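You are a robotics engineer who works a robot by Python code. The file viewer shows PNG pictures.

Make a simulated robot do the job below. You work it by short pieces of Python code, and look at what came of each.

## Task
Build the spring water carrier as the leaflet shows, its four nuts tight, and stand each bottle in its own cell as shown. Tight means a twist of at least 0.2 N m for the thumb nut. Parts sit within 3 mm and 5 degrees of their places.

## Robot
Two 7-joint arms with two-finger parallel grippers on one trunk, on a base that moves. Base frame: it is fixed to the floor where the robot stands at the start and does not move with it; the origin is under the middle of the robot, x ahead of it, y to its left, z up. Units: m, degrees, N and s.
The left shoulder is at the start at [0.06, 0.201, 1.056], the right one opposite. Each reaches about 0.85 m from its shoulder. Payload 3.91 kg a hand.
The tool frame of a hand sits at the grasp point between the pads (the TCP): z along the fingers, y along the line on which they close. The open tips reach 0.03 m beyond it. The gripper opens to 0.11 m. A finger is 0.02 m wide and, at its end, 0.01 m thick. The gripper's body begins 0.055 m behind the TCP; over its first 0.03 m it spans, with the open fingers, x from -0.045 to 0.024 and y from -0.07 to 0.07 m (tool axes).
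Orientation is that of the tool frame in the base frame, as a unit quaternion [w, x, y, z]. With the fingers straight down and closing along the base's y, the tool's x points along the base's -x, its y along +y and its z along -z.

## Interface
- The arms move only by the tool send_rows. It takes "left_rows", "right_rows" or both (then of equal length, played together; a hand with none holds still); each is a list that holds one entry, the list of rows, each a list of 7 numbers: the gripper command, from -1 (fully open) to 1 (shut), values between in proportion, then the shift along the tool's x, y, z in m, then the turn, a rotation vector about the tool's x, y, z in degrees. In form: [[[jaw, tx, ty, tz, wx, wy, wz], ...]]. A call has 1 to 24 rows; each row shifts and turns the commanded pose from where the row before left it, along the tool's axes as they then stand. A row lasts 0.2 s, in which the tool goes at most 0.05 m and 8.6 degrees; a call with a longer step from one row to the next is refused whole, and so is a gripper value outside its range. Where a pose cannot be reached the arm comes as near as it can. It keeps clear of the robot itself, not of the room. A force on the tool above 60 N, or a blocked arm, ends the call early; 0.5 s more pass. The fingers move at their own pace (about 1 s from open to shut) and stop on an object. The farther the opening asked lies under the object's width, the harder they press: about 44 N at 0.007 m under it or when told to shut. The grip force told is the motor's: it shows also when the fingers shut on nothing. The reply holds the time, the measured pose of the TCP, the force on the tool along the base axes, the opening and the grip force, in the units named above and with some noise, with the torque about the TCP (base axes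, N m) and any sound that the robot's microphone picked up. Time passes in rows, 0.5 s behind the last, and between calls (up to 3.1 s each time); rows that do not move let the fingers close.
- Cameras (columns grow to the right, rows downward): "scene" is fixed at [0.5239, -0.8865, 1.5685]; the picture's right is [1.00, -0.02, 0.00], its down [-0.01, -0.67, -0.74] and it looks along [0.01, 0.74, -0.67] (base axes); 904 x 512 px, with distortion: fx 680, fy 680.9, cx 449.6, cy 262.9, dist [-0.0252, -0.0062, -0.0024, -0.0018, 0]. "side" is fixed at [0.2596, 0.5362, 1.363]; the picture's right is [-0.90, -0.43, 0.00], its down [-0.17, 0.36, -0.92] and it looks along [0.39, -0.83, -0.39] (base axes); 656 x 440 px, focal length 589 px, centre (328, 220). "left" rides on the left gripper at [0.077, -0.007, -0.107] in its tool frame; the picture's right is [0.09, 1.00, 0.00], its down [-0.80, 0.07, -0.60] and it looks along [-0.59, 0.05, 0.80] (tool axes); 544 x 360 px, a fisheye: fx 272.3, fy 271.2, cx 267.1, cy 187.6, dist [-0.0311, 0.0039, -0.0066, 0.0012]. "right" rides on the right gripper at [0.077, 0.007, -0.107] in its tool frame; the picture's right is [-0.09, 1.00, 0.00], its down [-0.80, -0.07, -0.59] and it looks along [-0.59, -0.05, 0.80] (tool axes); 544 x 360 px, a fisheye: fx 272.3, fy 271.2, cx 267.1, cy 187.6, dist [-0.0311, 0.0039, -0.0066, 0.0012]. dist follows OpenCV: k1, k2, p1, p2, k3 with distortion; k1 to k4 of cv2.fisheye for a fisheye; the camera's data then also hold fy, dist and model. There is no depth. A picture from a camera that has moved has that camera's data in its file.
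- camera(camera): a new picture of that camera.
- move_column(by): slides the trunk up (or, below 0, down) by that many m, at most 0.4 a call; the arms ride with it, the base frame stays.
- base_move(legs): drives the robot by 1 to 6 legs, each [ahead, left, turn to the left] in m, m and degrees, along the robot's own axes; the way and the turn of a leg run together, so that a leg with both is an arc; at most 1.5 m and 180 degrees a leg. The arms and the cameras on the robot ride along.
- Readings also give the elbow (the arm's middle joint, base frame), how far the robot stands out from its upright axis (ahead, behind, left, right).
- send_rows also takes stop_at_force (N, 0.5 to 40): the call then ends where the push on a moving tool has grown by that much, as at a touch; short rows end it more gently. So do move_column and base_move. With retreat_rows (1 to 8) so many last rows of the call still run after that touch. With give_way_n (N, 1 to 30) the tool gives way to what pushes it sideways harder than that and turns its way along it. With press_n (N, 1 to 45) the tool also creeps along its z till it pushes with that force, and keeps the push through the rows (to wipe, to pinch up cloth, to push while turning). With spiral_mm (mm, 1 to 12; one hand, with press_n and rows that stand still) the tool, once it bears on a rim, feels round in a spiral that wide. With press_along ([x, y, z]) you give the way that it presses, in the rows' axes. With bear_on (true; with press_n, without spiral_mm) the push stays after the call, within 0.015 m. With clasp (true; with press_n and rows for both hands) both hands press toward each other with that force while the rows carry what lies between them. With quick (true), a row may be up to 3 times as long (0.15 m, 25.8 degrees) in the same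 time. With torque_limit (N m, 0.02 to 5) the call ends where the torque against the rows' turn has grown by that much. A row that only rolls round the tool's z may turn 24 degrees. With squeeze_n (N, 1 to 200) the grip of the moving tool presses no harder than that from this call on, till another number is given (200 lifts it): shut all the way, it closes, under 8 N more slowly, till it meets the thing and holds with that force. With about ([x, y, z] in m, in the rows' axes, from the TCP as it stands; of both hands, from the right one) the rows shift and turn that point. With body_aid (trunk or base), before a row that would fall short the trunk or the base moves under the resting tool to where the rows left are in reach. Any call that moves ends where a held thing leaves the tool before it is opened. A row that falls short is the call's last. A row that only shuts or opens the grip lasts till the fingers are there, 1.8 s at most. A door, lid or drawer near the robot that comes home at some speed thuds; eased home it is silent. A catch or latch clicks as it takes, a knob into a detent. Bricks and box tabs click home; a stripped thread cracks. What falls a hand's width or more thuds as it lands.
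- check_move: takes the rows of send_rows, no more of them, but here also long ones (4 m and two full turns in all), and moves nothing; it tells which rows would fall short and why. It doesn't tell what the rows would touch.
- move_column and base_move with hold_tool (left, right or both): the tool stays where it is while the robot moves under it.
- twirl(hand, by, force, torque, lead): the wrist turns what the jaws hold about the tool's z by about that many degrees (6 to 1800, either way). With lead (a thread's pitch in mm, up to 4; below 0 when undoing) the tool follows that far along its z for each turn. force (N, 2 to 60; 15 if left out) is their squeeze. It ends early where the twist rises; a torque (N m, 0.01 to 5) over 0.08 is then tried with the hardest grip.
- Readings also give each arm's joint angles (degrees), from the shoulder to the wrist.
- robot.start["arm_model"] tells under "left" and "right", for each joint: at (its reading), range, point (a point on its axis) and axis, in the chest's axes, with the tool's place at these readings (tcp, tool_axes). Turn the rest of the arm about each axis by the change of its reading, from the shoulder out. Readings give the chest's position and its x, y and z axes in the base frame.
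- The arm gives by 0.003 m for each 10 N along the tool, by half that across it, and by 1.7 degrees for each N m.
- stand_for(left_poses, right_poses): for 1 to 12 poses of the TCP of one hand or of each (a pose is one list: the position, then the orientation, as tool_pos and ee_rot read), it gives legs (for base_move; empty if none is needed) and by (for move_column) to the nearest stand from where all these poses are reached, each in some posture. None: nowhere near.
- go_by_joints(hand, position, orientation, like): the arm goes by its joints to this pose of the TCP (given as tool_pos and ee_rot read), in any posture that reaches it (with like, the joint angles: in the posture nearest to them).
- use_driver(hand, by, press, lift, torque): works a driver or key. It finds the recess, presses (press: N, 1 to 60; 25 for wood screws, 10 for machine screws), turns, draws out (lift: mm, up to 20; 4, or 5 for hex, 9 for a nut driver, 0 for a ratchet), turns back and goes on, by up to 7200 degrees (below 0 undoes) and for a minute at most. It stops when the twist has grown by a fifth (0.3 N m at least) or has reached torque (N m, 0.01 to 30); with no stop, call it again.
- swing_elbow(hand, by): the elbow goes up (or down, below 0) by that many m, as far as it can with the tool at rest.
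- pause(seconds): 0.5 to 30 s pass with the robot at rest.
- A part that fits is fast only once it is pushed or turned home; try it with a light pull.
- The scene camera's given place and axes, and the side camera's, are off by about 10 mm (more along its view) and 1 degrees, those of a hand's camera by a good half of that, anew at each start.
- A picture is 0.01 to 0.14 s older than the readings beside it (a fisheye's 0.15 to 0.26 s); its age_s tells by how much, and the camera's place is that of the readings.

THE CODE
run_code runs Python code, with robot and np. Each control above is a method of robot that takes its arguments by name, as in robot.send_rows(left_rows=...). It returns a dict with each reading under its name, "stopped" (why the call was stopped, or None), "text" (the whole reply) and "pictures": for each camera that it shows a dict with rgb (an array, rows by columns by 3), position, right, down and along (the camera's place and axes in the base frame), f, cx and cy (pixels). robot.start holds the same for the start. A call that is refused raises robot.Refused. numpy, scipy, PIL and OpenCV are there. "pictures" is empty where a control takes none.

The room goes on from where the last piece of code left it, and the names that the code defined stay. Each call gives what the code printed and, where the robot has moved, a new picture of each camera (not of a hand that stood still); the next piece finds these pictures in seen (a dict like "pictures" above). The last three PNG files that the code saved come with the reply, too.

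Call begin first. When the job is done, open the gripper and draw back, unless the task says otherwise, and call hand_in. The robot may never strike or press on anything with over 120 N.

Request:
begin()

```text
The code runs in /workdir/runs/start0.
time: 0.0
left_tool_pos: [0.4448, 0.0277, 1.1427]
left_ee_rot: [-0.001, 0.0, 1.0, 0.001]
left_ft_force: [-0.1, -0.3, 0.0]
left_ft_torque: [-0.01, 0.0, -0.03]
left_gripper_width: 0.1099
left_finger_force: 0.1
left_joint angles: [-34.6, 29.0, -0.2, 76.1, -16.4, 86.7, 37.1]
left_elbow: [0.1962, 0.2149, 1.3649]
right_tool_pos: [0.3949, -0.4055, 1.1823]
right_ee_rot: [-0.001, 0.0, 1.0, 0.002]
right_ft_force: [0.5, -0.6, -0.4]
right_ft_torque: [-0.02, -0.01, 0.03]
right_gripper_width: 0.1099
right_finger_force: 0.2
right_joint angles: [-2.0, 5.8, -17.2, 76.0, -17.6, 92.9, -16.7]
right_elbow: [0.0935, -0.316, 1.3718]
trunk travel left (down, up): [-0.5, 0.09]
robot x, y, heading: [0.0032, 0.001, -0.1]
stands out: [0.497, 0.287, 0.297, 0.476]
chest position: [0.002, -0.0007, 1.0565]
chest axes: [[1.0, 0.0, -0.0016], [0.0, 1.0, 0.0008], [0.0016, -0.0008, 1.0]]
at 0 s; pictures: scene, right, left, side
```

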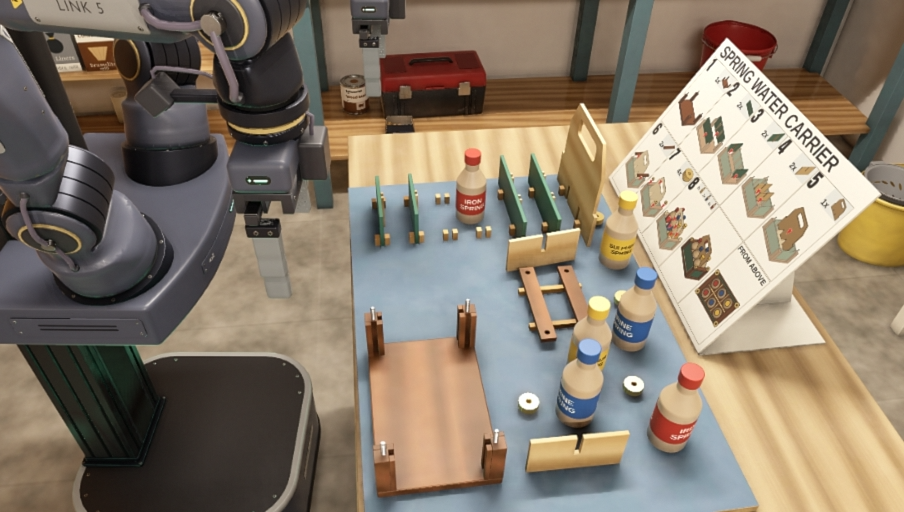

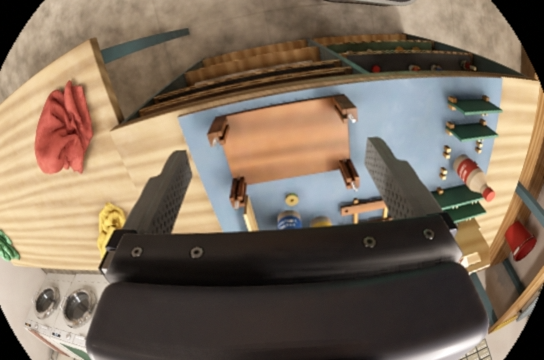

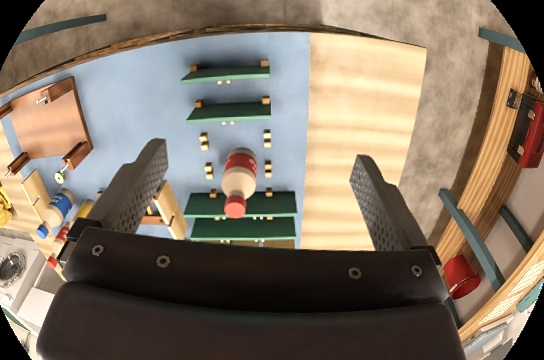

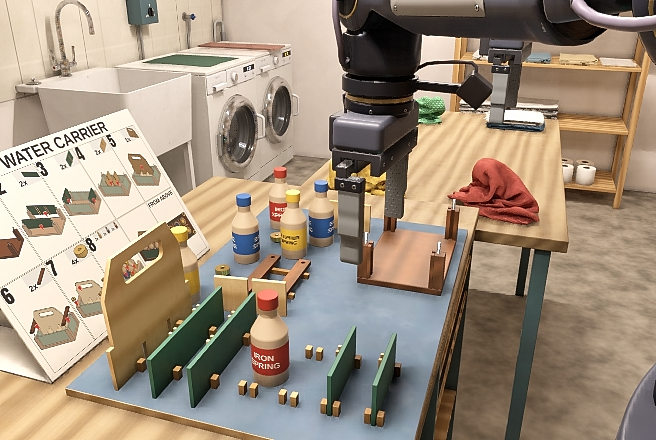

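```python
import cv2, json
from PIL import Image
print(robot.start.keys())
for k,v in robot.start['pictures'].items():
    print(k, {a:(b if a!='rgb' else b.shape) for a,b in v.items()})
print(robot.start['arm_model'])
def crop(img, x0,y0,x1,y1, s, name):
    im=Image.fromarray(img[y0:y1,x0:x1]).resize((int((x1-x0)*s),int((y1-y0)*s)),Image.LANCZOS); im.save(name)
P=robot.start['pictures']
crop(P['scene']['rgb'],600,30,890,360,4,'a.png')
crop(P['scene']['rgb'],340,90,720,512,3,'b.png')
crop(P['side']['rgb'],0,100,500,440,3,'c.png')
```

```text
dict_keys(['stopped', 'text', 'time', 'left_tool_pos', 'left_ee_rot', 'left_ft_force', 'left_ft_torque', 'left_gripper_width', 'left_finger_force', 'left_joint angles', 'left_elbow', 'right_tool_pos', 'right_ee_rot', 'right_ft_force', 'right_ft_torque', 'right_gripper_width', 'right_finger_force', 'right_joint angles', 'right_elbow', 'trunk travel left (down, up)', 'robot x, y, heading', 'stands out', 'chest position', 'chest axes', 'pictures', 'arm_model'])
scene {'position': array([ 0.5239, -0.8865,  1.5685]), 'right': array([ 0.9998, -0.0178,  0.    ]), 'down': array([-0.012 , -0.6736, -0.739 ]), 'along': array([ 0.0132,  0.7388, -0.6737]), 'f': 680.0, 'cx': 449.6, 'cy': 262.9, 'fy': 680.9, 'dist': array([-0.0252, -0.0062, -0.0024, -0.0018,  0.    ]), 'model': 'radial', 'age_s': 0.107, 'rgb': (512, 904, 3)}
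right {'position': array([ 0.3169, -0.3997,  1.2885]), 'right': array([8.760e-02, 9.962e-01, 1.000e-04]), 'down': array([ 0.8015, -0.0705,  0.5938]), 'along': array([ 0.5915, -0.0519, -0.8046]), 'f': 272.3, 'cx': 267.1, 'cy': 187.6, 'fy': 271.2, 'dist': array([-0.0311,  0.0039, -0.0066,  0.0012]), 'model': 'fisheye', 'age_s': 0.234, 'rgb': (360, 544, 3)}
left {'position': array([0.3673, 0.0194, 1.2494]), 'right': array([-8.790e-02,  9.961e-01,  7.000e-04]), 'down': array([0.8015, 0.0703, 0.5937]), 'along': array([ 0.5914,  0.0527, -0.8046]), 'f': 272.3, 'cx': 267.1, 'cy': 187.6, 'fy': 271.2, 'dist': array([-0.0311,  0.0039, -0.0066,  0.0012]), 'model': 'fisheye', 'age_s': 0.248, 'rgb': (360, 544, 3)}
side {'position': array([0.2596, 0.5362, 1.363 ]), 'right': array([-0.9037, -0.4281,  0.    ]), 'down': array([-0.1687,  0.3561, -0.9191]), 'along': array([ 0.3935, -0.8306, -0.394 ]), 'f': 589.3, 'cx': 328.0, 'cy': 220.0, 'age_s': 0.112, 'rgb': (440, 656, 3)}
{'left': {'at': [-34.64, 28.96, -0.16, 76.11, -16.38, 86.71, 37.12], 'range': [[-129.0, 129.0], [-84.0, 118.0], [-147.0, 147.0], [2.0, 152.0], [-164.0, 164.0], [-115.0, 115.0], [-172.0, 172.0]], 'point': [[0.0586, 0.1469, -0.151], [0.0583, 0.2022, 0.0002], [0.0986, 0.2065, 0.0931], [0.1925, 0.2165, 0.3101], [0.272, 0.1563, 0.3046], [0.4409, 0.0285, 0.2929], [0.441, 0.0284, 0.2229]], 'axis': [[-0.0015, 0.3437, 0.9391], [0.5689, 0.7726, -0.2818], [-0.3969, -0.0422, -0.9169], [0.5669, 0.7744, -0.281], [-0.7961, 0.6027, 0.0551], [0.6036, 0.7973, 0.0007], [-0.0022, 0.0009, 1.0]], 'slides': [False, False, False, False, False, False, False], 'tcp': [0.4413, 0.0283, 0.0879], 'tool_axes': [[-1.0, 0.0001, -0.0022], [0.0001, 1.0, -0.0009], [0.0022, -0.0009, -1.0]]}, 'right': {'at': [-2.04, 5.82, -17.17, 76.01, -17.64, 92.88, -16.7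], 'range': [[-129.0, 129.0], [-84.0, 118.0], [-147.0, 147.0], [2.0, 152.0], [-164.0, 164.0], [-115.0, 115.0], [-172.0, 172.0]], 'point': [[0.0586, -0.1455, -0.1508], [0.0583, -0.2006, 0.0005], [0.0685, -0.2347, 0.0954], [0.0921, -0.3145, 0.3169], [0.1876, -0.3432, 0.3222], [0.3905, -0.4041, 0.3333], [0.3907, -0.4042, 0.2633]], 'axis': [[0.0015, 0.3422, -0.9397], [-0.0361, 0.939, 0.3419], [0.0999, -0.337, 0.9362], [0.259, 0.9173, 0.3025], [0.9564, -0.2874, 0.0526], [0.2878, 0.9577, 0.0], [0.0023, -0.0007, -1.0]], 'slides': [False, False, False, False, False, False, False], 'tcp': [0.391, -0.4043, 0.1283], 'tool_axes': [[-1.0, 0.0004, -0.0023], [0.0004, 1.0, -0.0007], [0.0023, -0.0007, -1.0]]}}
at 0 s; pictures: a.png, b.png, c.png
```

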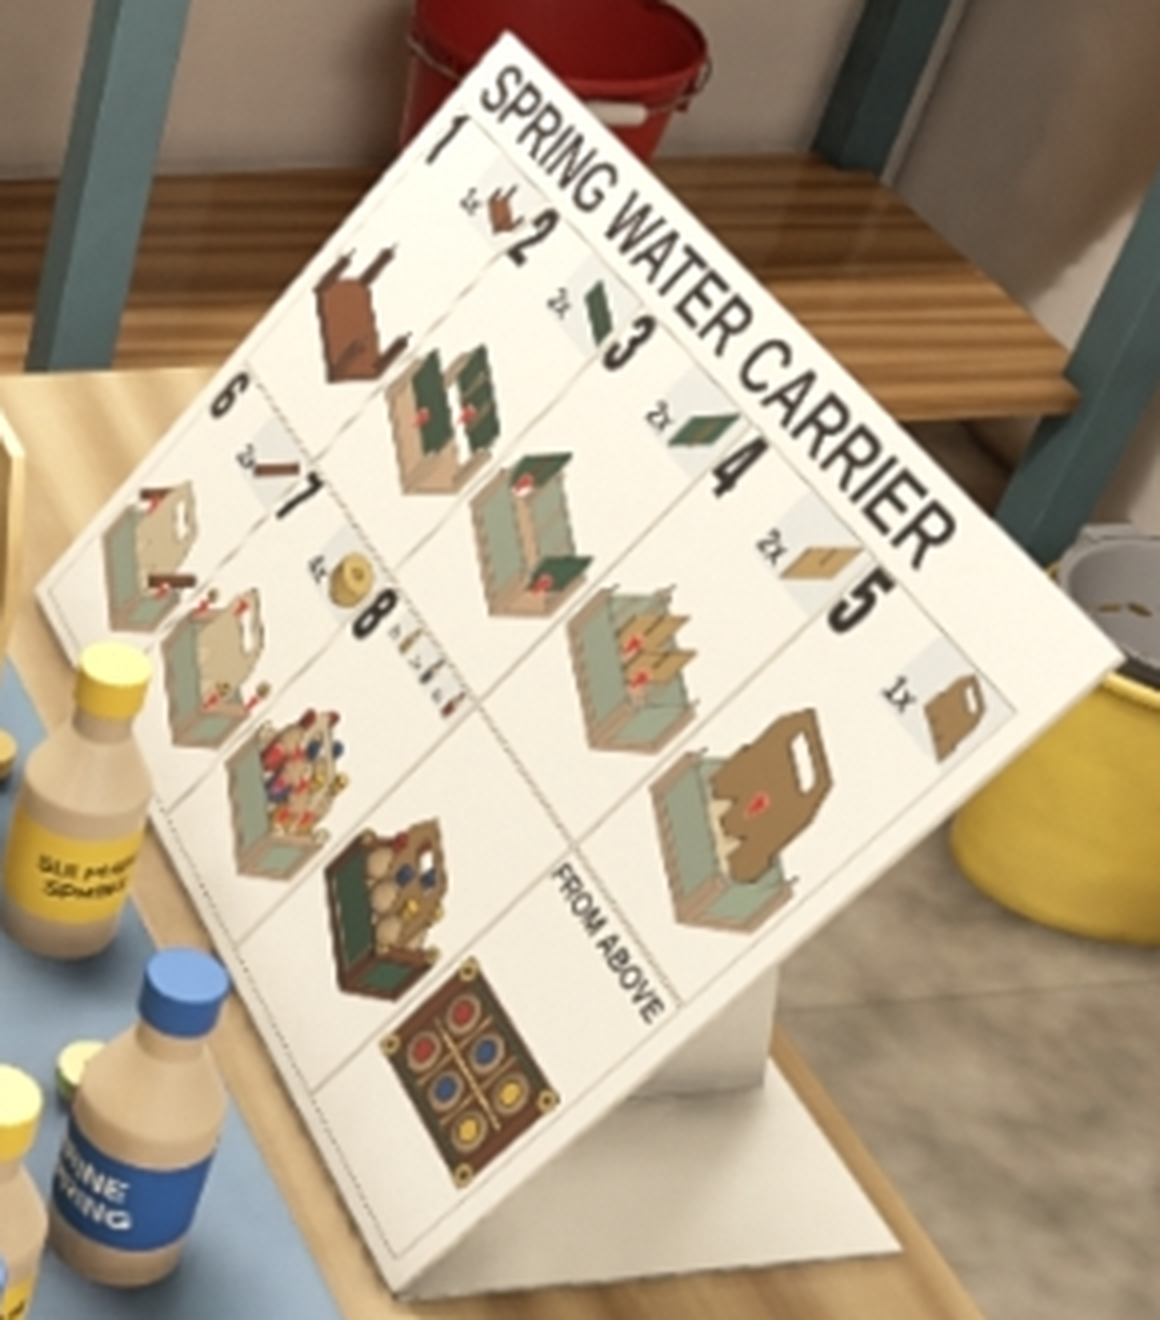

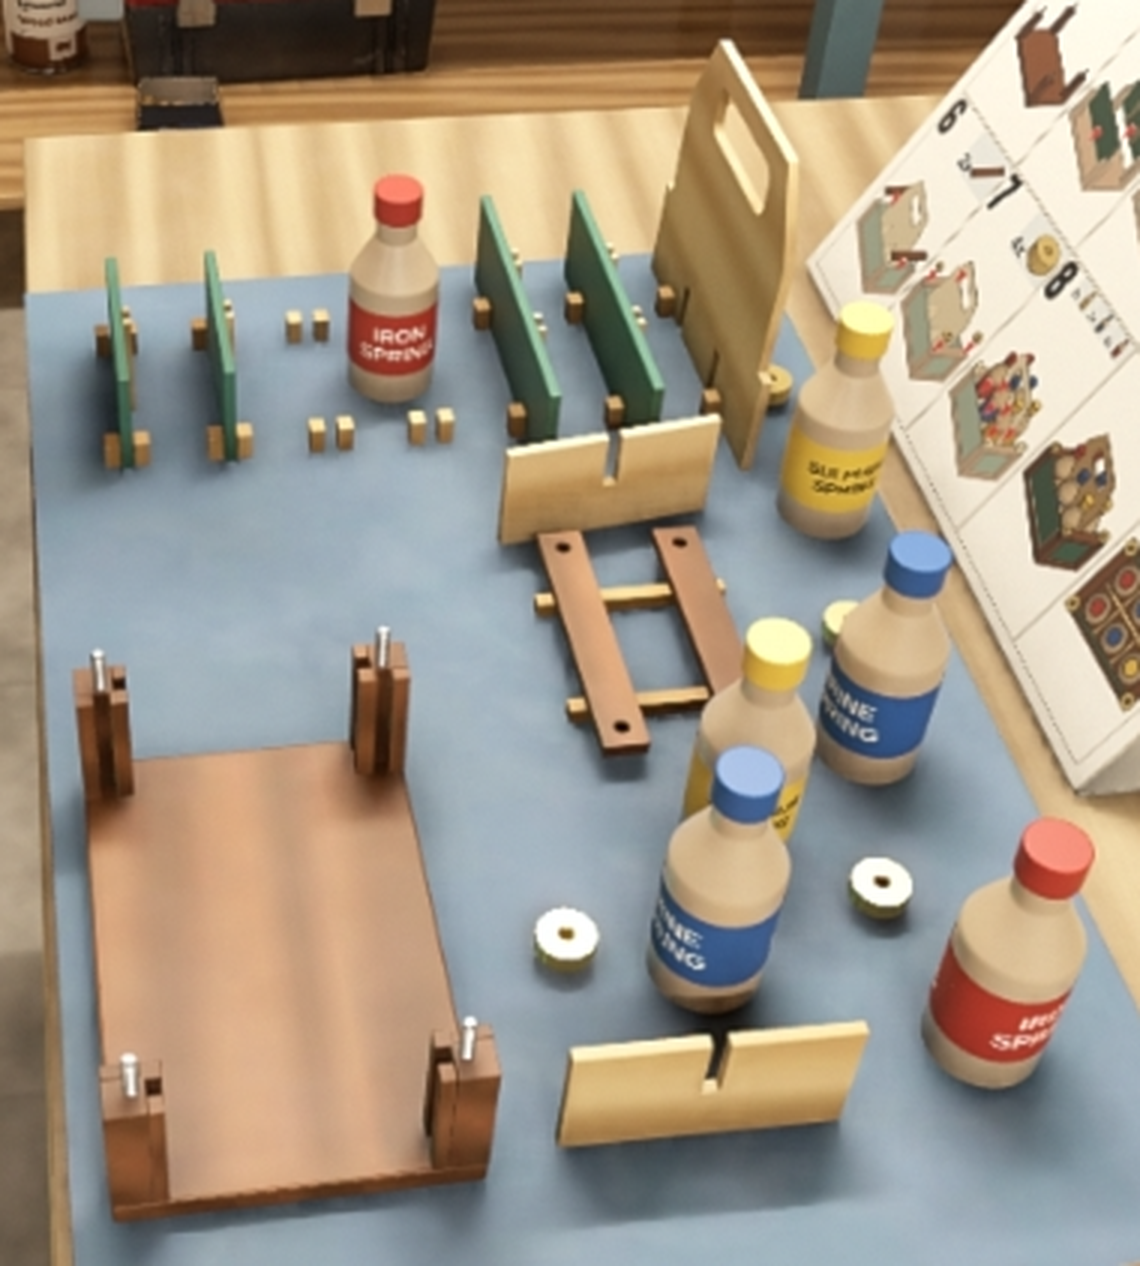

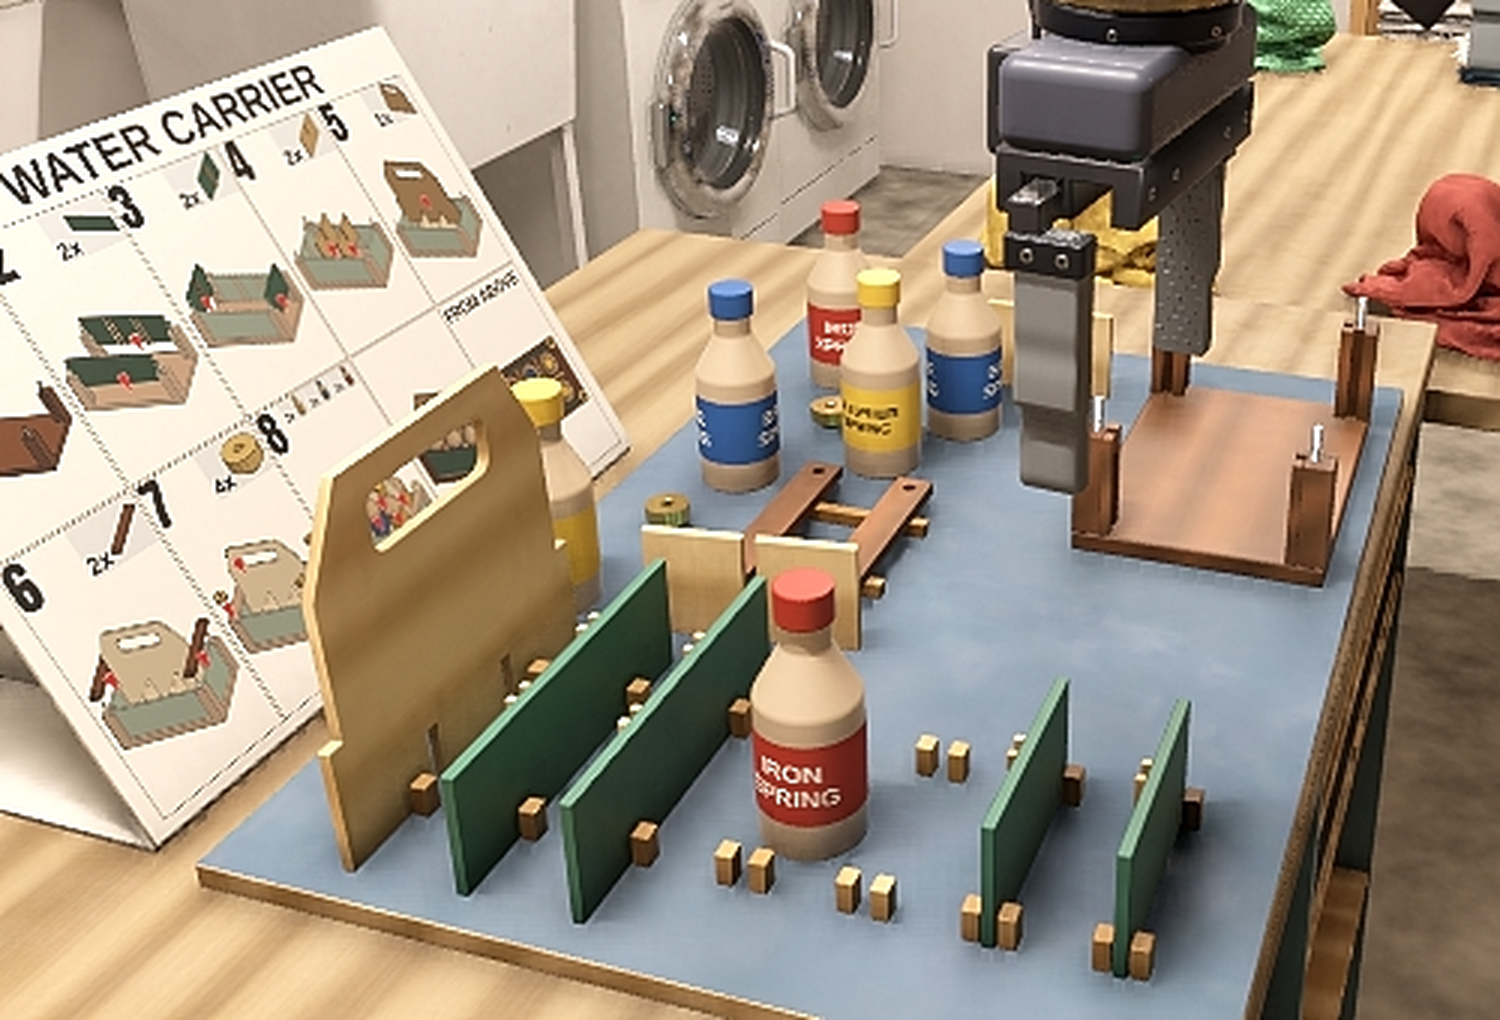

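```python
lib = r'''
import numpy as np, cv2, pickle, os
from PIL import Image, ImageDraw
from scipy.spatial.transform import Rotation as Rot
from scipy.optimize import least_squares
np.set_printoptions(precision=4, suppress=True, linewidth=160)
def q2R(q): return Rot.from_quat([q[1],q[2],q[3],q[0]]).as_matrix()
def R2q(R):
    q=Rot.from_matrix(R).as_quat(); return [float(q[3]),float(q[0]),float(q[1]),float(q[2])]
def Rz(d): return Rot.from_euler('z',d,degrees=True).as_matrix()
def Ry(d): return Rot.from_euler('y',d,degrees=True).as_matrix()
def Rx(d): return Rot.from_euler('x',d,degrees=True).as_matrix()
RD=np.array([[-1.,0,0],[0,1,0],[0,0,-1]])
def down(yaw=0,pitch=0,roll=0):
    # yaw about base z; pitch>0 : fingers lean toward -tool x (ahead at yaw 0)
    return Rz(yaw)@Ry(-pitch)@Rx(roll)@RD
def camR(c): return np.array([c['right'],c['down'],c['along']],float)
def proj(c,P):
    P=np.atleast_2d(np.asarray(P,float)); X=(P-c['position'])@camR(c).T
    fx=c['f']; fy=c.get('fy',fx); m=c.get('model')
    if m=='fisheye':
        r=np.hypot(X[:,0],X[:,1]); th=np.arctan2(r,X[:,2]); k=c['dist']
        td=th*(1+k[0]*th**2+k[1]*th**4+k[2]*th**6+k[3]*th**8)
        s=td/np.maximum(r,1e-12); x=X[:,0]*s; y=X[:,1]*s
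    else:
        x=X[:,0]/X[:,2]; y=X[:,1]/X[:,2]
        if m=='radial':
            k1,k2,p1,p2,k3=c['dist']; r2=x*x+y*y; g=1+k1*r2+k2*r2**2+k3*r2**3
            x,y=x*g+2*p1*x*y+p2*(r2+2*x*x), y*g+p1*(r2+2*y*y)+2*p2*x*y
    return np.stack([fx*x+c['cx'],fy*y+c['cy']],1)
def ray(c,uv):
    uv=np.atleast_2d(np.asarray(uv,float)); fx=c['f']; fy=c.get('fy',fx); m=c.get('model')
    x=(uv[:,0]-c['cx'])/fx; y=(uv[:,1]-c['cy'])/fy
    if m=='fisheye':
        td=np.hypot(x,y); th=td.copy(); k=c['dist']
        for _ in range(20): th=td/(1+k[0]*th**2+k[1]*th**4+k[2]*th**6+k[3]*th**8)
        s=np.sin(th)/np.maximum(td,1e-12); d=np.stack([x*s,y*s,np.cos(th)],1)
    else:
        if m=='radial':
            k1,k2,p1,p2,k3=c['dist']; x0,y0=x.copy(),y.copy()
            for _ in range(20):
                r2=x*x+y*y; g=1+k1*r2+k2*r2**2+k3*r2**3
                x,y=(x0-2*p1*x*y-p2*(r2+2*x*x))/g,(y0-p1*(r2+2*y*y)-2*p2*x*y)/g
        d=np.stack([x,y,np.ones_like(x)],1)
    d=d@np.linalg.inv(camR(c)).T
    return d/np.linalg.norm(d,axis=1,keepdims=True)
def onz(c,uv,z):
    d=ray(c,uv); t=(z-c['position'][2])/d[:,2]; return np.squeeze(c['position']+d*t[:,None])
def onplane(c,uv,p0,n):
    d=ray(c,uv); n=np.asarray(n,float); t=((np.asarray(p0)-c['position'])@n)/(d@n); return np.squeeze(c['position']+d*t[:,None])
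def tri(obs):
    A=np.zeros((3,3)); b=np.zeros(3)
    for c,uv in obs:
        d=ray(c,uv)[0]; M=np.eye(3)-np.outer(d,d); A+=M; b+=M@c['position']
    p=np.linalg.solve(A,b)
    return p,[np.round(proj(c,p)[0]-uv,1).tolist() for c,uv in obs]
def crop(img,x0,y0,x1,y1,s,name,grid=0,pts=None):
    if isinstance(img,dict): img=img['rgb']
    x0=max(0,int(x0));y0=max(0,int(y0));x1=min(img.shape[1],int(x1));y1=min(img.shape[0],int(y1))
    im=Image.fromarray(np.ascontiguousarray(img[y0:y1,x0:x1])).resize((int((x1-x0)*s),int((y1-y0)*s)),Image.BICUBIC)
    d=ImageDraw.Draw(im)
    if grid:
        for x in range((x0//grid+1)*grid,x1,grid):
            X=(x-x0+.5)*s; d.line([X,0,X,8],fill=(255,0,255)); d.text((X+2,8),str(x),fill=(255,0,255))
            for y in range((y0//grid+1)*grid,y1,grid):
                Y=(y-y0+.5)*s; d.ellipse([X-1,Y-1,X+1,Y+1],fill=(255,0,255))
        for y in range((y0//grid+1)*grid,y1,grid):
            Y=(y-y0+.5)*s; d.line([0,Y,8,Y],fill=(255,0,255)); d.text((10,Y-5),str(y),fill=(255,0,255))
    if pts is not None:
        for u,v in np.atleast_2d(pts):
            X=(u-x0+.5)*s;Y=(v-y0+.5)*s; d.line([X-5,Y,X+5,Y],fill=(0,255,0)); d.line([X,Y-5,X,Y+5],fill=(0,255,0))
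    if name: im.save(name)
    return im
def warp_plane(c,p0,ex,ey,W,H,res,name=None):
    # picture of a plane: pixel (i,j) = p0+ex*i*res+ey*j*res
    ii,jj=np.meshgrid(np.arange(W),np.arange(H))
    P=np.asarray(p0)+ii.reshape(-1,1)*res*np.asarray(ex)+jj.reshape(-1,1)*res*np.asarray(ey)
    uv=proj(c,P).astype(np.float32)
    out=cv2.remap(c['rgb'],uv[:,0].reshape(H,W),uv[:,1].reshape(H,W),cv2.INTER_CUBIC)
    if name: Image.fromarray(out).save(name)
    return out
'''
open('lib.py','w').write(lib); exec(lib)
S0=robot.start['pictures']
sc,sd=S0['scene'],S0['side']
def fb(x,y): return (340+x/3,90+y/3)
def fc(x,y): return (x/3,100+y/3)
for n,a,b in [('red cap',fb(398,186),fc(804,585)),('stud FL near',fb(98,655),fc(1318,428)),('stud far L',fb(383,632),fc(1100,400)),('stud near R',fb(129,1058),fc(1362,297)),
  ('blue1',fb(918,550),fc(730,287)),('yel',fb(778,640),fc(880,277)),('blue2',fb(750,767),fc(963,247)),('red2',fb(1054,841),fc(840,207)),('yel2',fb(866,318),fc(537,388)),
  ('handle top',fb(725,42),fc(328,477)),('handle top2',fb(793,160),fc(495,368)),('short1 top',fb(111,260),fc(1124,856)),('long top',fb(486,198),fc(569,800)),('base corner',fb(88,800),fc(1325,568))]:
    print(n,*tri([(sc,a),(sd,b)]))
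```

```text
red cap [0.5834 0.0034 0.9933] [[5.3, -3.1], [6.9, 3.6]]
stud FL near [ 0.4501 -0.3009  0.963 ] [[8.7, -1.8], [7.0, 1.1]]
stud far L [ 0.5674 -0.285   0.9608] [[8.0, -3.2], [6.3, 2.2]]
stud near R [ 0.4746 -0.4939  0.9654] [[11.6, -2.4], [6.6, 0.7]]
blue1 [ 0.7915 -0.2671  0.992 ] [[8.1, -6.1], [5.9, 4.3]]
yel [ 0.7224 -0.3208  0.9927] [[8.2, -5.2], [5.6, 3.4]]
blue2 [ 0.7002 -0.3877  0.9936] [[9.2, -5.2], [5.6, 3.0]]
red2 [ 0.8062 -0.4223  0.9923] [[10.0, -6.7], [5.4, 3.7]]
yel2 [ 0.803  -0.1051  0.9914] [[6.3, -5.5], [6.1, 4.8]]
handle top [0.7577 0.0778 1.0358] [[4.6, -4.9], [6.7, 5.6]]
handle top2 [ 0.7714 -0.0388  1.0358] [[4.6, -4.5], [5.2, 4.4]]
short1 top [0.4319 0.0275 0.9296] [[5.9, -1.6], [8.6, 2.4]]
long top [0.6393 0.0916 0.9286] [[5.2, -3.5], [7.8, 4.5]]
base corner [ 0.4404 -0.3069  0.8781] [[8.8, -1.7], [7.3, 1.1]]
at 0 s; pictures: none, as the robot has not moved
```

```python
def fa(x,y): return (600+x/4,30+y/4)
for n,a,b in [('TR',fa(1124,660),fc(383,27)),('BR',fa(392,1298),fc(629,452)),('BL',fa(37,595),fc(155,846))]:
    print(n,*tri([(sc,a),(sd,b)]))
lib2=r'''
ST={'last':None,'jaw':{'left':-1.0,'right':-1.0}}
SHOTS=[]
def upd(r):
    ST['last']=r; return r
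def pose(h):
    r=ST['last']; return np.array(r[h+'_tool_pos'],float), q2R(r[h+'_ee_rot'])
def jawv(w): return float(np.clip(1-2*w/0.11,-1,1))
def mkrows(p0,R0,p1,R1,jaw,step=0.03,astep=7.0,n=None):
    rv=Rot.from_matrix(R0.T@R1).as_rotvec(degrees=True); d=np.asarray(p1,float)-p0
    if n is None: n=max(1,int(np.ceil(np.linalg.norm(d)/step)),int(np.ceil(np.linalg.norm(rv)/astep)))
    rows=[];R=R0.copy(); dR=Rot.from_rotvec(rv/n,degrees=True).as_matrix()
    for i in range(n):
        rows.append([float(jaw)]+(R.T@d/n).tolist()+(rv/n).tolist()); R=R@dR
    return rows
def brief(h,r=None):
    r=r or ST['last']; R=q2R(r[h+'_ee_rot']); e=Rot.from_matrix(R@RD.T).as_euler('ZYX',degrees=True)
    s=f"{h} p={np.array(r[h+'_tool_pos'])} ypr=[{e[0]:.1f},{-e[1]:.1f},{e[2]:.1f}] F={r[h+'_ft_force']} T={r[h+'_ft_torque']} w={r[h+'_gripper_width']} gf={r[h+'_finger_force']}"
    if r.get('stopped'): s+=' STOP:'+str(r['stopped'])
    for k in r:
        if 'sound' in k or 'hear' in k: s+=f' {k}:{r[k]}'
    return s
def send(h,rows,**kw):
    r=None
    for i in range(0,len(rows),24):
        r=upd(robot.send_rows(**{h+'_rows':[rows[i:i+24]]},**kw))
        if r['stopped']: break
    ST['jaw'][h]=rows[-1][0]
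    return r
def mv(h,p=None,R=None,jaw=None,step=0.03,astep=7.0,v=True,**kw):
    p0,R0=pose(h)
    if p is None:p=p0
    if R is None:R=R0
    if jaw is None: jaw=ST['jaw'][h]
    r=send(h,mkrows(p0,R0,p,R,jaw,step,astep),**kw)
    if v: print(brief(h))
    return r
def chk(h,p,R):
    p0,R0=pose(h)
    r=robot.check_move(**{h+'_rows':[mkrows(p0,R0,p,R,ST['jaw'][h],n=8)]}); return r['text']
def shot(cam,tag=''):
    r=robot.camera(camera=cam); c=r['pictures'][cam]; c=dict(c); c['cam']=cam; c['tag']=tag
    if cam in('left','right'):
        rr=r if cam+'_tool_pos' in r else ST['last']
        c['tp']=np.array(rr[cam+'_tool_pos']); c['tR']=q2R(rr[cam+'_ee_rot'])
    SHOTS.append(c); return c
'''
open('lib2.py','w').write(lib2); exec(lib2)
upd(robot.start)
r=robot.camera(camera='right'); print(r.keys()); print(r['text'])
print(chk('right',[0.70,-0.2,1.2],down(0,20)))
```

```text
TR [ 1.0372 -0.2711  1.1165] [[7.6, -8.7], [4.4, 5.6]]
BR [ 0.8876 -0.2865  0.8563] [[8.5, -5.9], [6.0, 4.2]]
BL [0.8413 0.1253 0.8589] [[5.4, -4.9], [8.2, 5.7]]
dict_keys(['stopped', 'text', 'taken', 'pictures'])
taken
right hand would fall short: row 8 (row 8: joint 4 at its end (1 is at the shoulder); short by 0.017 m and 1.0 degrees; the last pose is in reach with the trunk moved by 0.05 m; with body_aid the robot looks for a place from which the rows are in reach)
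at 0 s; pictures: scene, side
```

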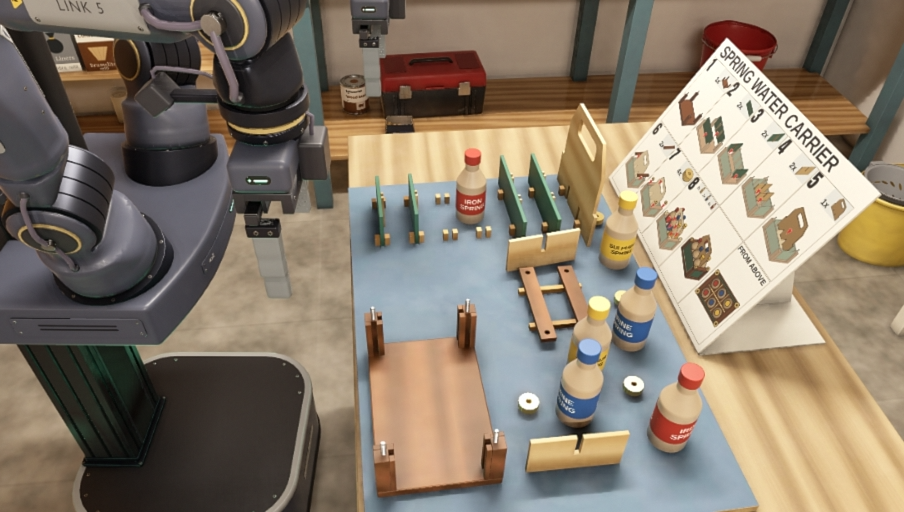

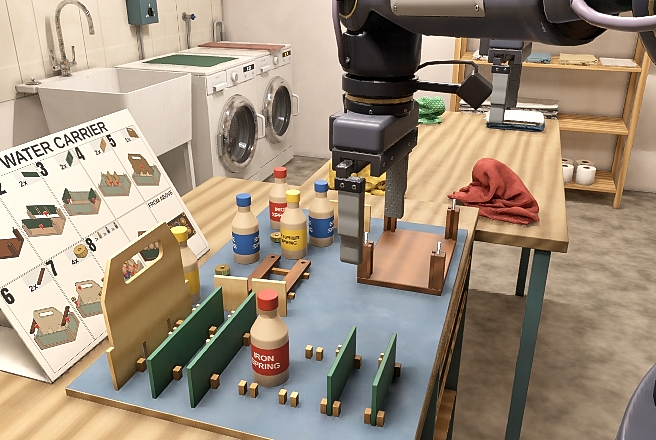

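```python
for z in (0.15,0.2,0.25,0.3,0.35): print(z,onz(sc,[(312,400),(316,450),(75,490),(160,357)],z).round(3).tolist())
print(onz(sc,[(349,140),(360,510)],0.85))
print(onz(S0['left'],[(310,32),(425,46)],0.85), onz(S0['right'],[(180,115),(115,127)],0.85))
for p,pit in (([0.76,-0.15,1.12],40),([0.8,-0.15,1.12],45),([0.72,-0.15,1.12],40)):
    print(p,chk('right',p,down(0,pit)))
```

```text
0.15 [[0.193, 0.159, 0.15], [0.222, 0.013, 0.15], [-0.316, -0.087, 0.15], [-0.236, 0.306, 0.15]]
0.2 [[0.205, 0.122, 0.2], [0.232, -0.019, 0.2], [-0.287, -0.115, 0.2], [-0.209, 0.264, 0.2]]
0.25 [[0.216, 0.085, 0.25], [0.243, -0.051, 0.25], [-0.257, -0.143, 0.25], [-0.182, 0.222, 0.25]]
0.3 [[0.228, 0.048, 0.3], [0.254, -0.082, 0.3], [-0.228, -0.171, 0.3], [-0.155, 0.179, 0.3]]
0.35 [[0.24, 0.011, 0.35], [0.264, -0.114, 0.35], [-0.198, -0.199, 0.35], [-0.129, 0.137, 0.35]]
[[ 0.3477  0.2609  0.85  ]
 [ 0.4299 -0.5094  0.85  ]]
[[0.3822 0.0819 0.85  ]
 [0.3597 0.2705 0.85  ]] [[ 0.4664 -0.5672  0.85  ]
 [ 0.4668 -0.7099  0.85  ]]
[0.76, -0.15, 1.12] every row is in reach
[0.8, -0.15, 1.12] every row is in reach
[0.72, -0.15, 1.12] every row is in reach
at 0 s; pictures: scene, side
```

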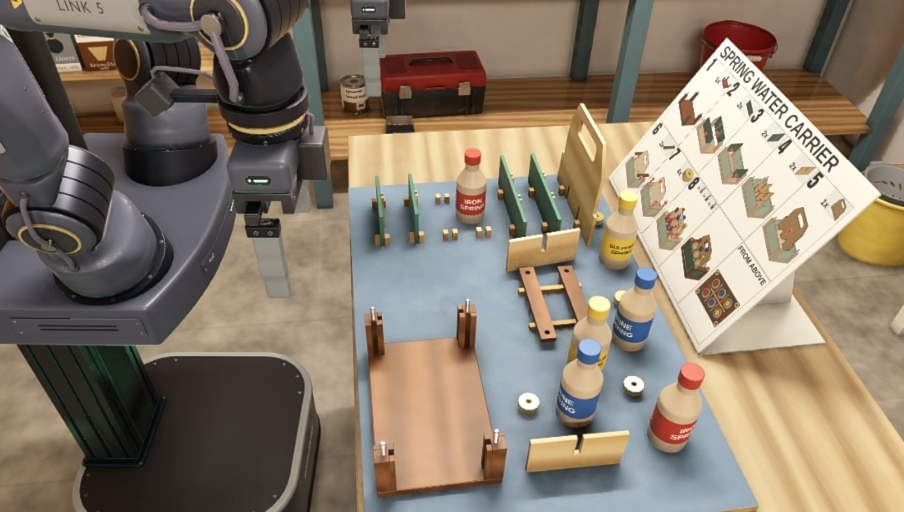

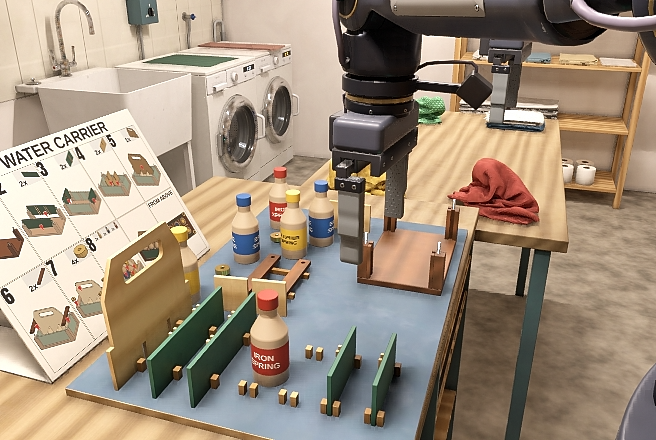

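```python
r=mv('right',[0.79,-0.18,1.14],down(0,42),step=0.035,astep=6)
print(r['text'])
c=shot('right','leaf1')
crop(c,100,0,460,260,4,'a.png')
```

```text
right p=[ 0.7873 -0.1806  1.1418] ypr=[0.6,41.8,-0.6] F=[-0.3, -0.9, -0.8] T=[0.0, 0.0, 0.0] w=0.1099 gf=0.1
time: 4.2
left_tool_pos: [0.4448, 0.0282, 1.1426]
left_ee_rot: [-0.001, 0.0, 1.0, 0.002]
left_ft_force: [0.6, 0.6, 0.5]
left_ft_torque: [-0.02, -0.05, -0.02]
left_gripper_width: 0.1099
left_finger_force: 0.1
left_joint angles: [-34.7, 28.8, -0.1, 76.2, -16.4, 86.8, 37.2]
left_elbow: [0.1957, 0.2159, 1.3645]
right_tool_pos: [0.7873, -0.1806, 1.1418]
right_ee_rot: [0.357, -0.003, 0.934, -0.003]
right_ft_force: [-0.3, -0.9, -0.8]
right_ft_torque: [0.0, 0.0, 0.0]
right_gripper_width: 0.1099
right_finger_force: 0.1
right_joint angles: [-12.0, 58.3, -10.0, 24.7, -15.6, 57.7, 5.3]
right_elbow: [0.3388, -0.2035, 1.243]
right joints allow a turn about the tool's z of: [170.0, -180.0]
trunk travel left (down, up): [-0.5, 0.09]
robot x, y, heading: [0.0032, 0.001, -0.1]
stands out: [0.816, 0.287, 0.298, 0.287]
chest position: [0.0027, -0.0014, 1.0568]
chest axes: [[1.0, 0.0, -0.0025], [0.0, 1.0, 0.0002], [0.0025, -0.0002, 1.0]]
at 4 s; pictures: scene, right, side, a.png
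```

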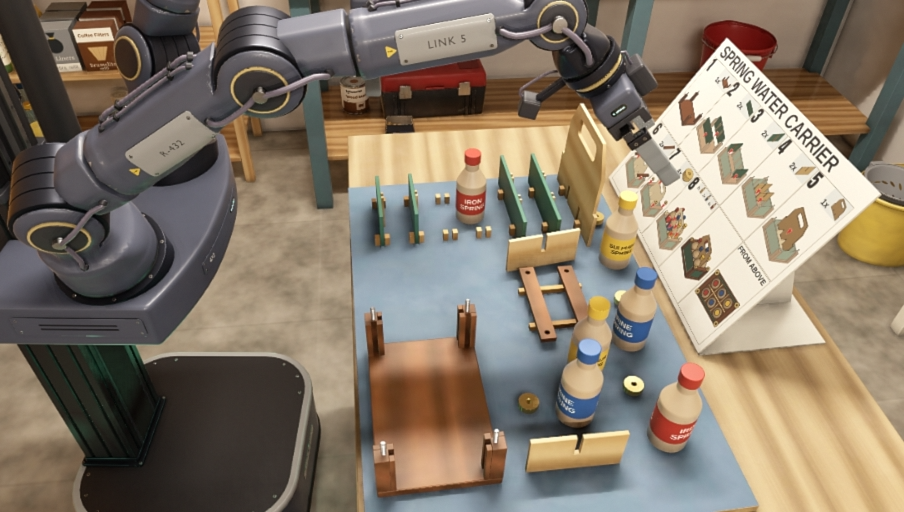

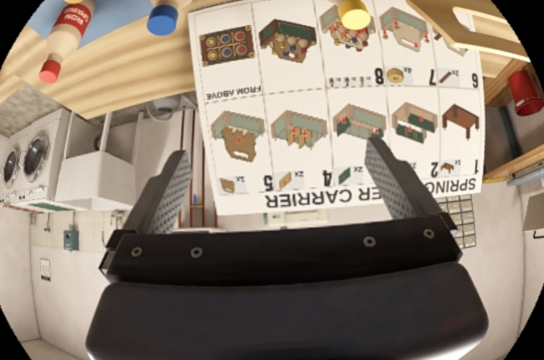

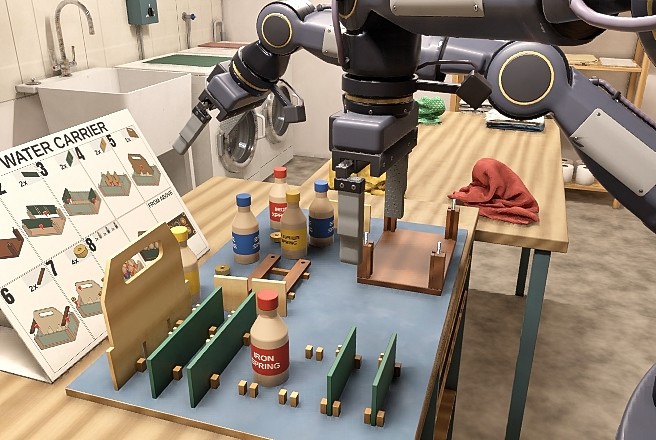

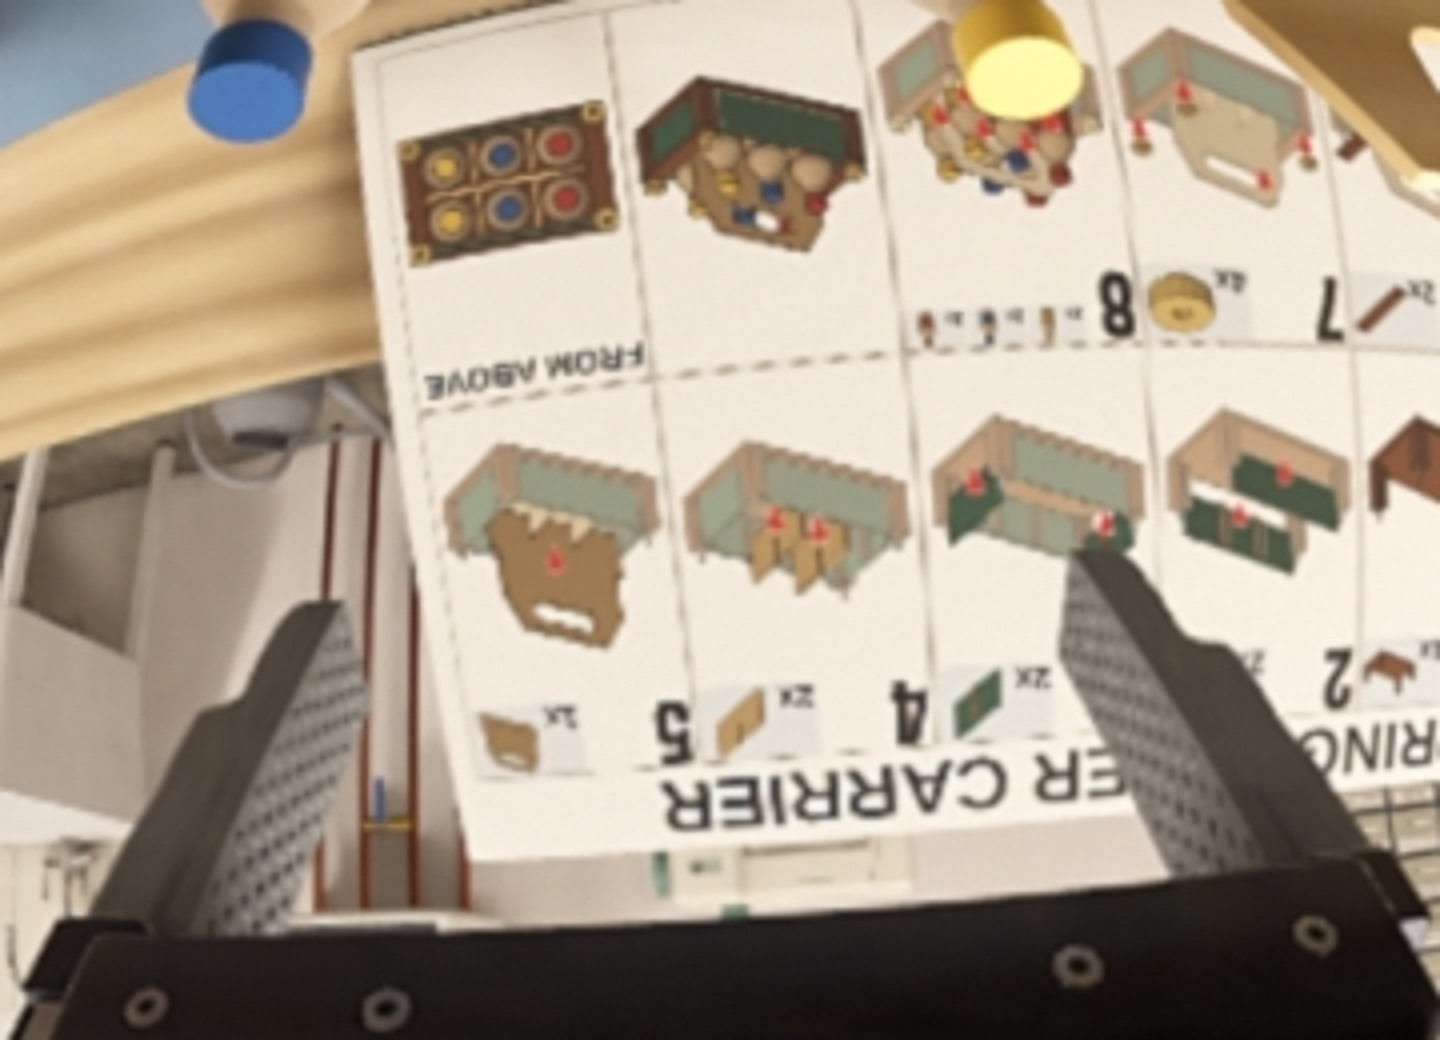

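```python
def go(h,p,R,jaw=None,step=0.04,astep=7.5,fine=True,v=True,tol=0.0008):
    r=mv(h,p,R,jaw,step,astep,v=False)
    if fine and not r['stopped']:
        r=upd(robot.pause(seconds=0.5))
    if v: print(brief(h))
    return r
def settle(h,n=1):
    return upd(robot.pause(seconds=0.5))
go('right',[0.62,-0.25,1.16],down(0,10)); c=shot('right','s1')
go('right',[0.52,-0.40,1.08],down(7,0)); c2=shot('right','s2')
go('right',[0.40,-0.30,1.08],down(7,0)); c3=shot('right','s3')
crop(c,0,0,544,260,2.5,'a.png');crop(c2,0,0,544,260,2.5,'b.png');crop(c3,0,0,544,260,2.5,'c.png')
```

```text
right p=[ 0.6211 -0.2492  1.1577] ypr=[-0.0,10.3,0.1] F=[0.2, 0.4, -0.5] T=[-0.02, 0.02, -0.02] w=0.1099 gf=0.0
right p=[ 0.5202 -0.3989  1.0803] ypr=[6.7,0.1,0.1] F=[0.1, 0.3, -0.5] T=[0.0, -0.01, 0.0] w=0.1099 gf=0.1
right p=[ 0.3986 -0.3006  1.0802] ypr=[7.1,-0.3,0.0] F=[0.5, -0.4, -0.1] T=[0.0, -0.01, -0.03] w=0.1099 gf=0.0
at 11 s; pictures: scene, right, side, a.png, b.png, c.png
```

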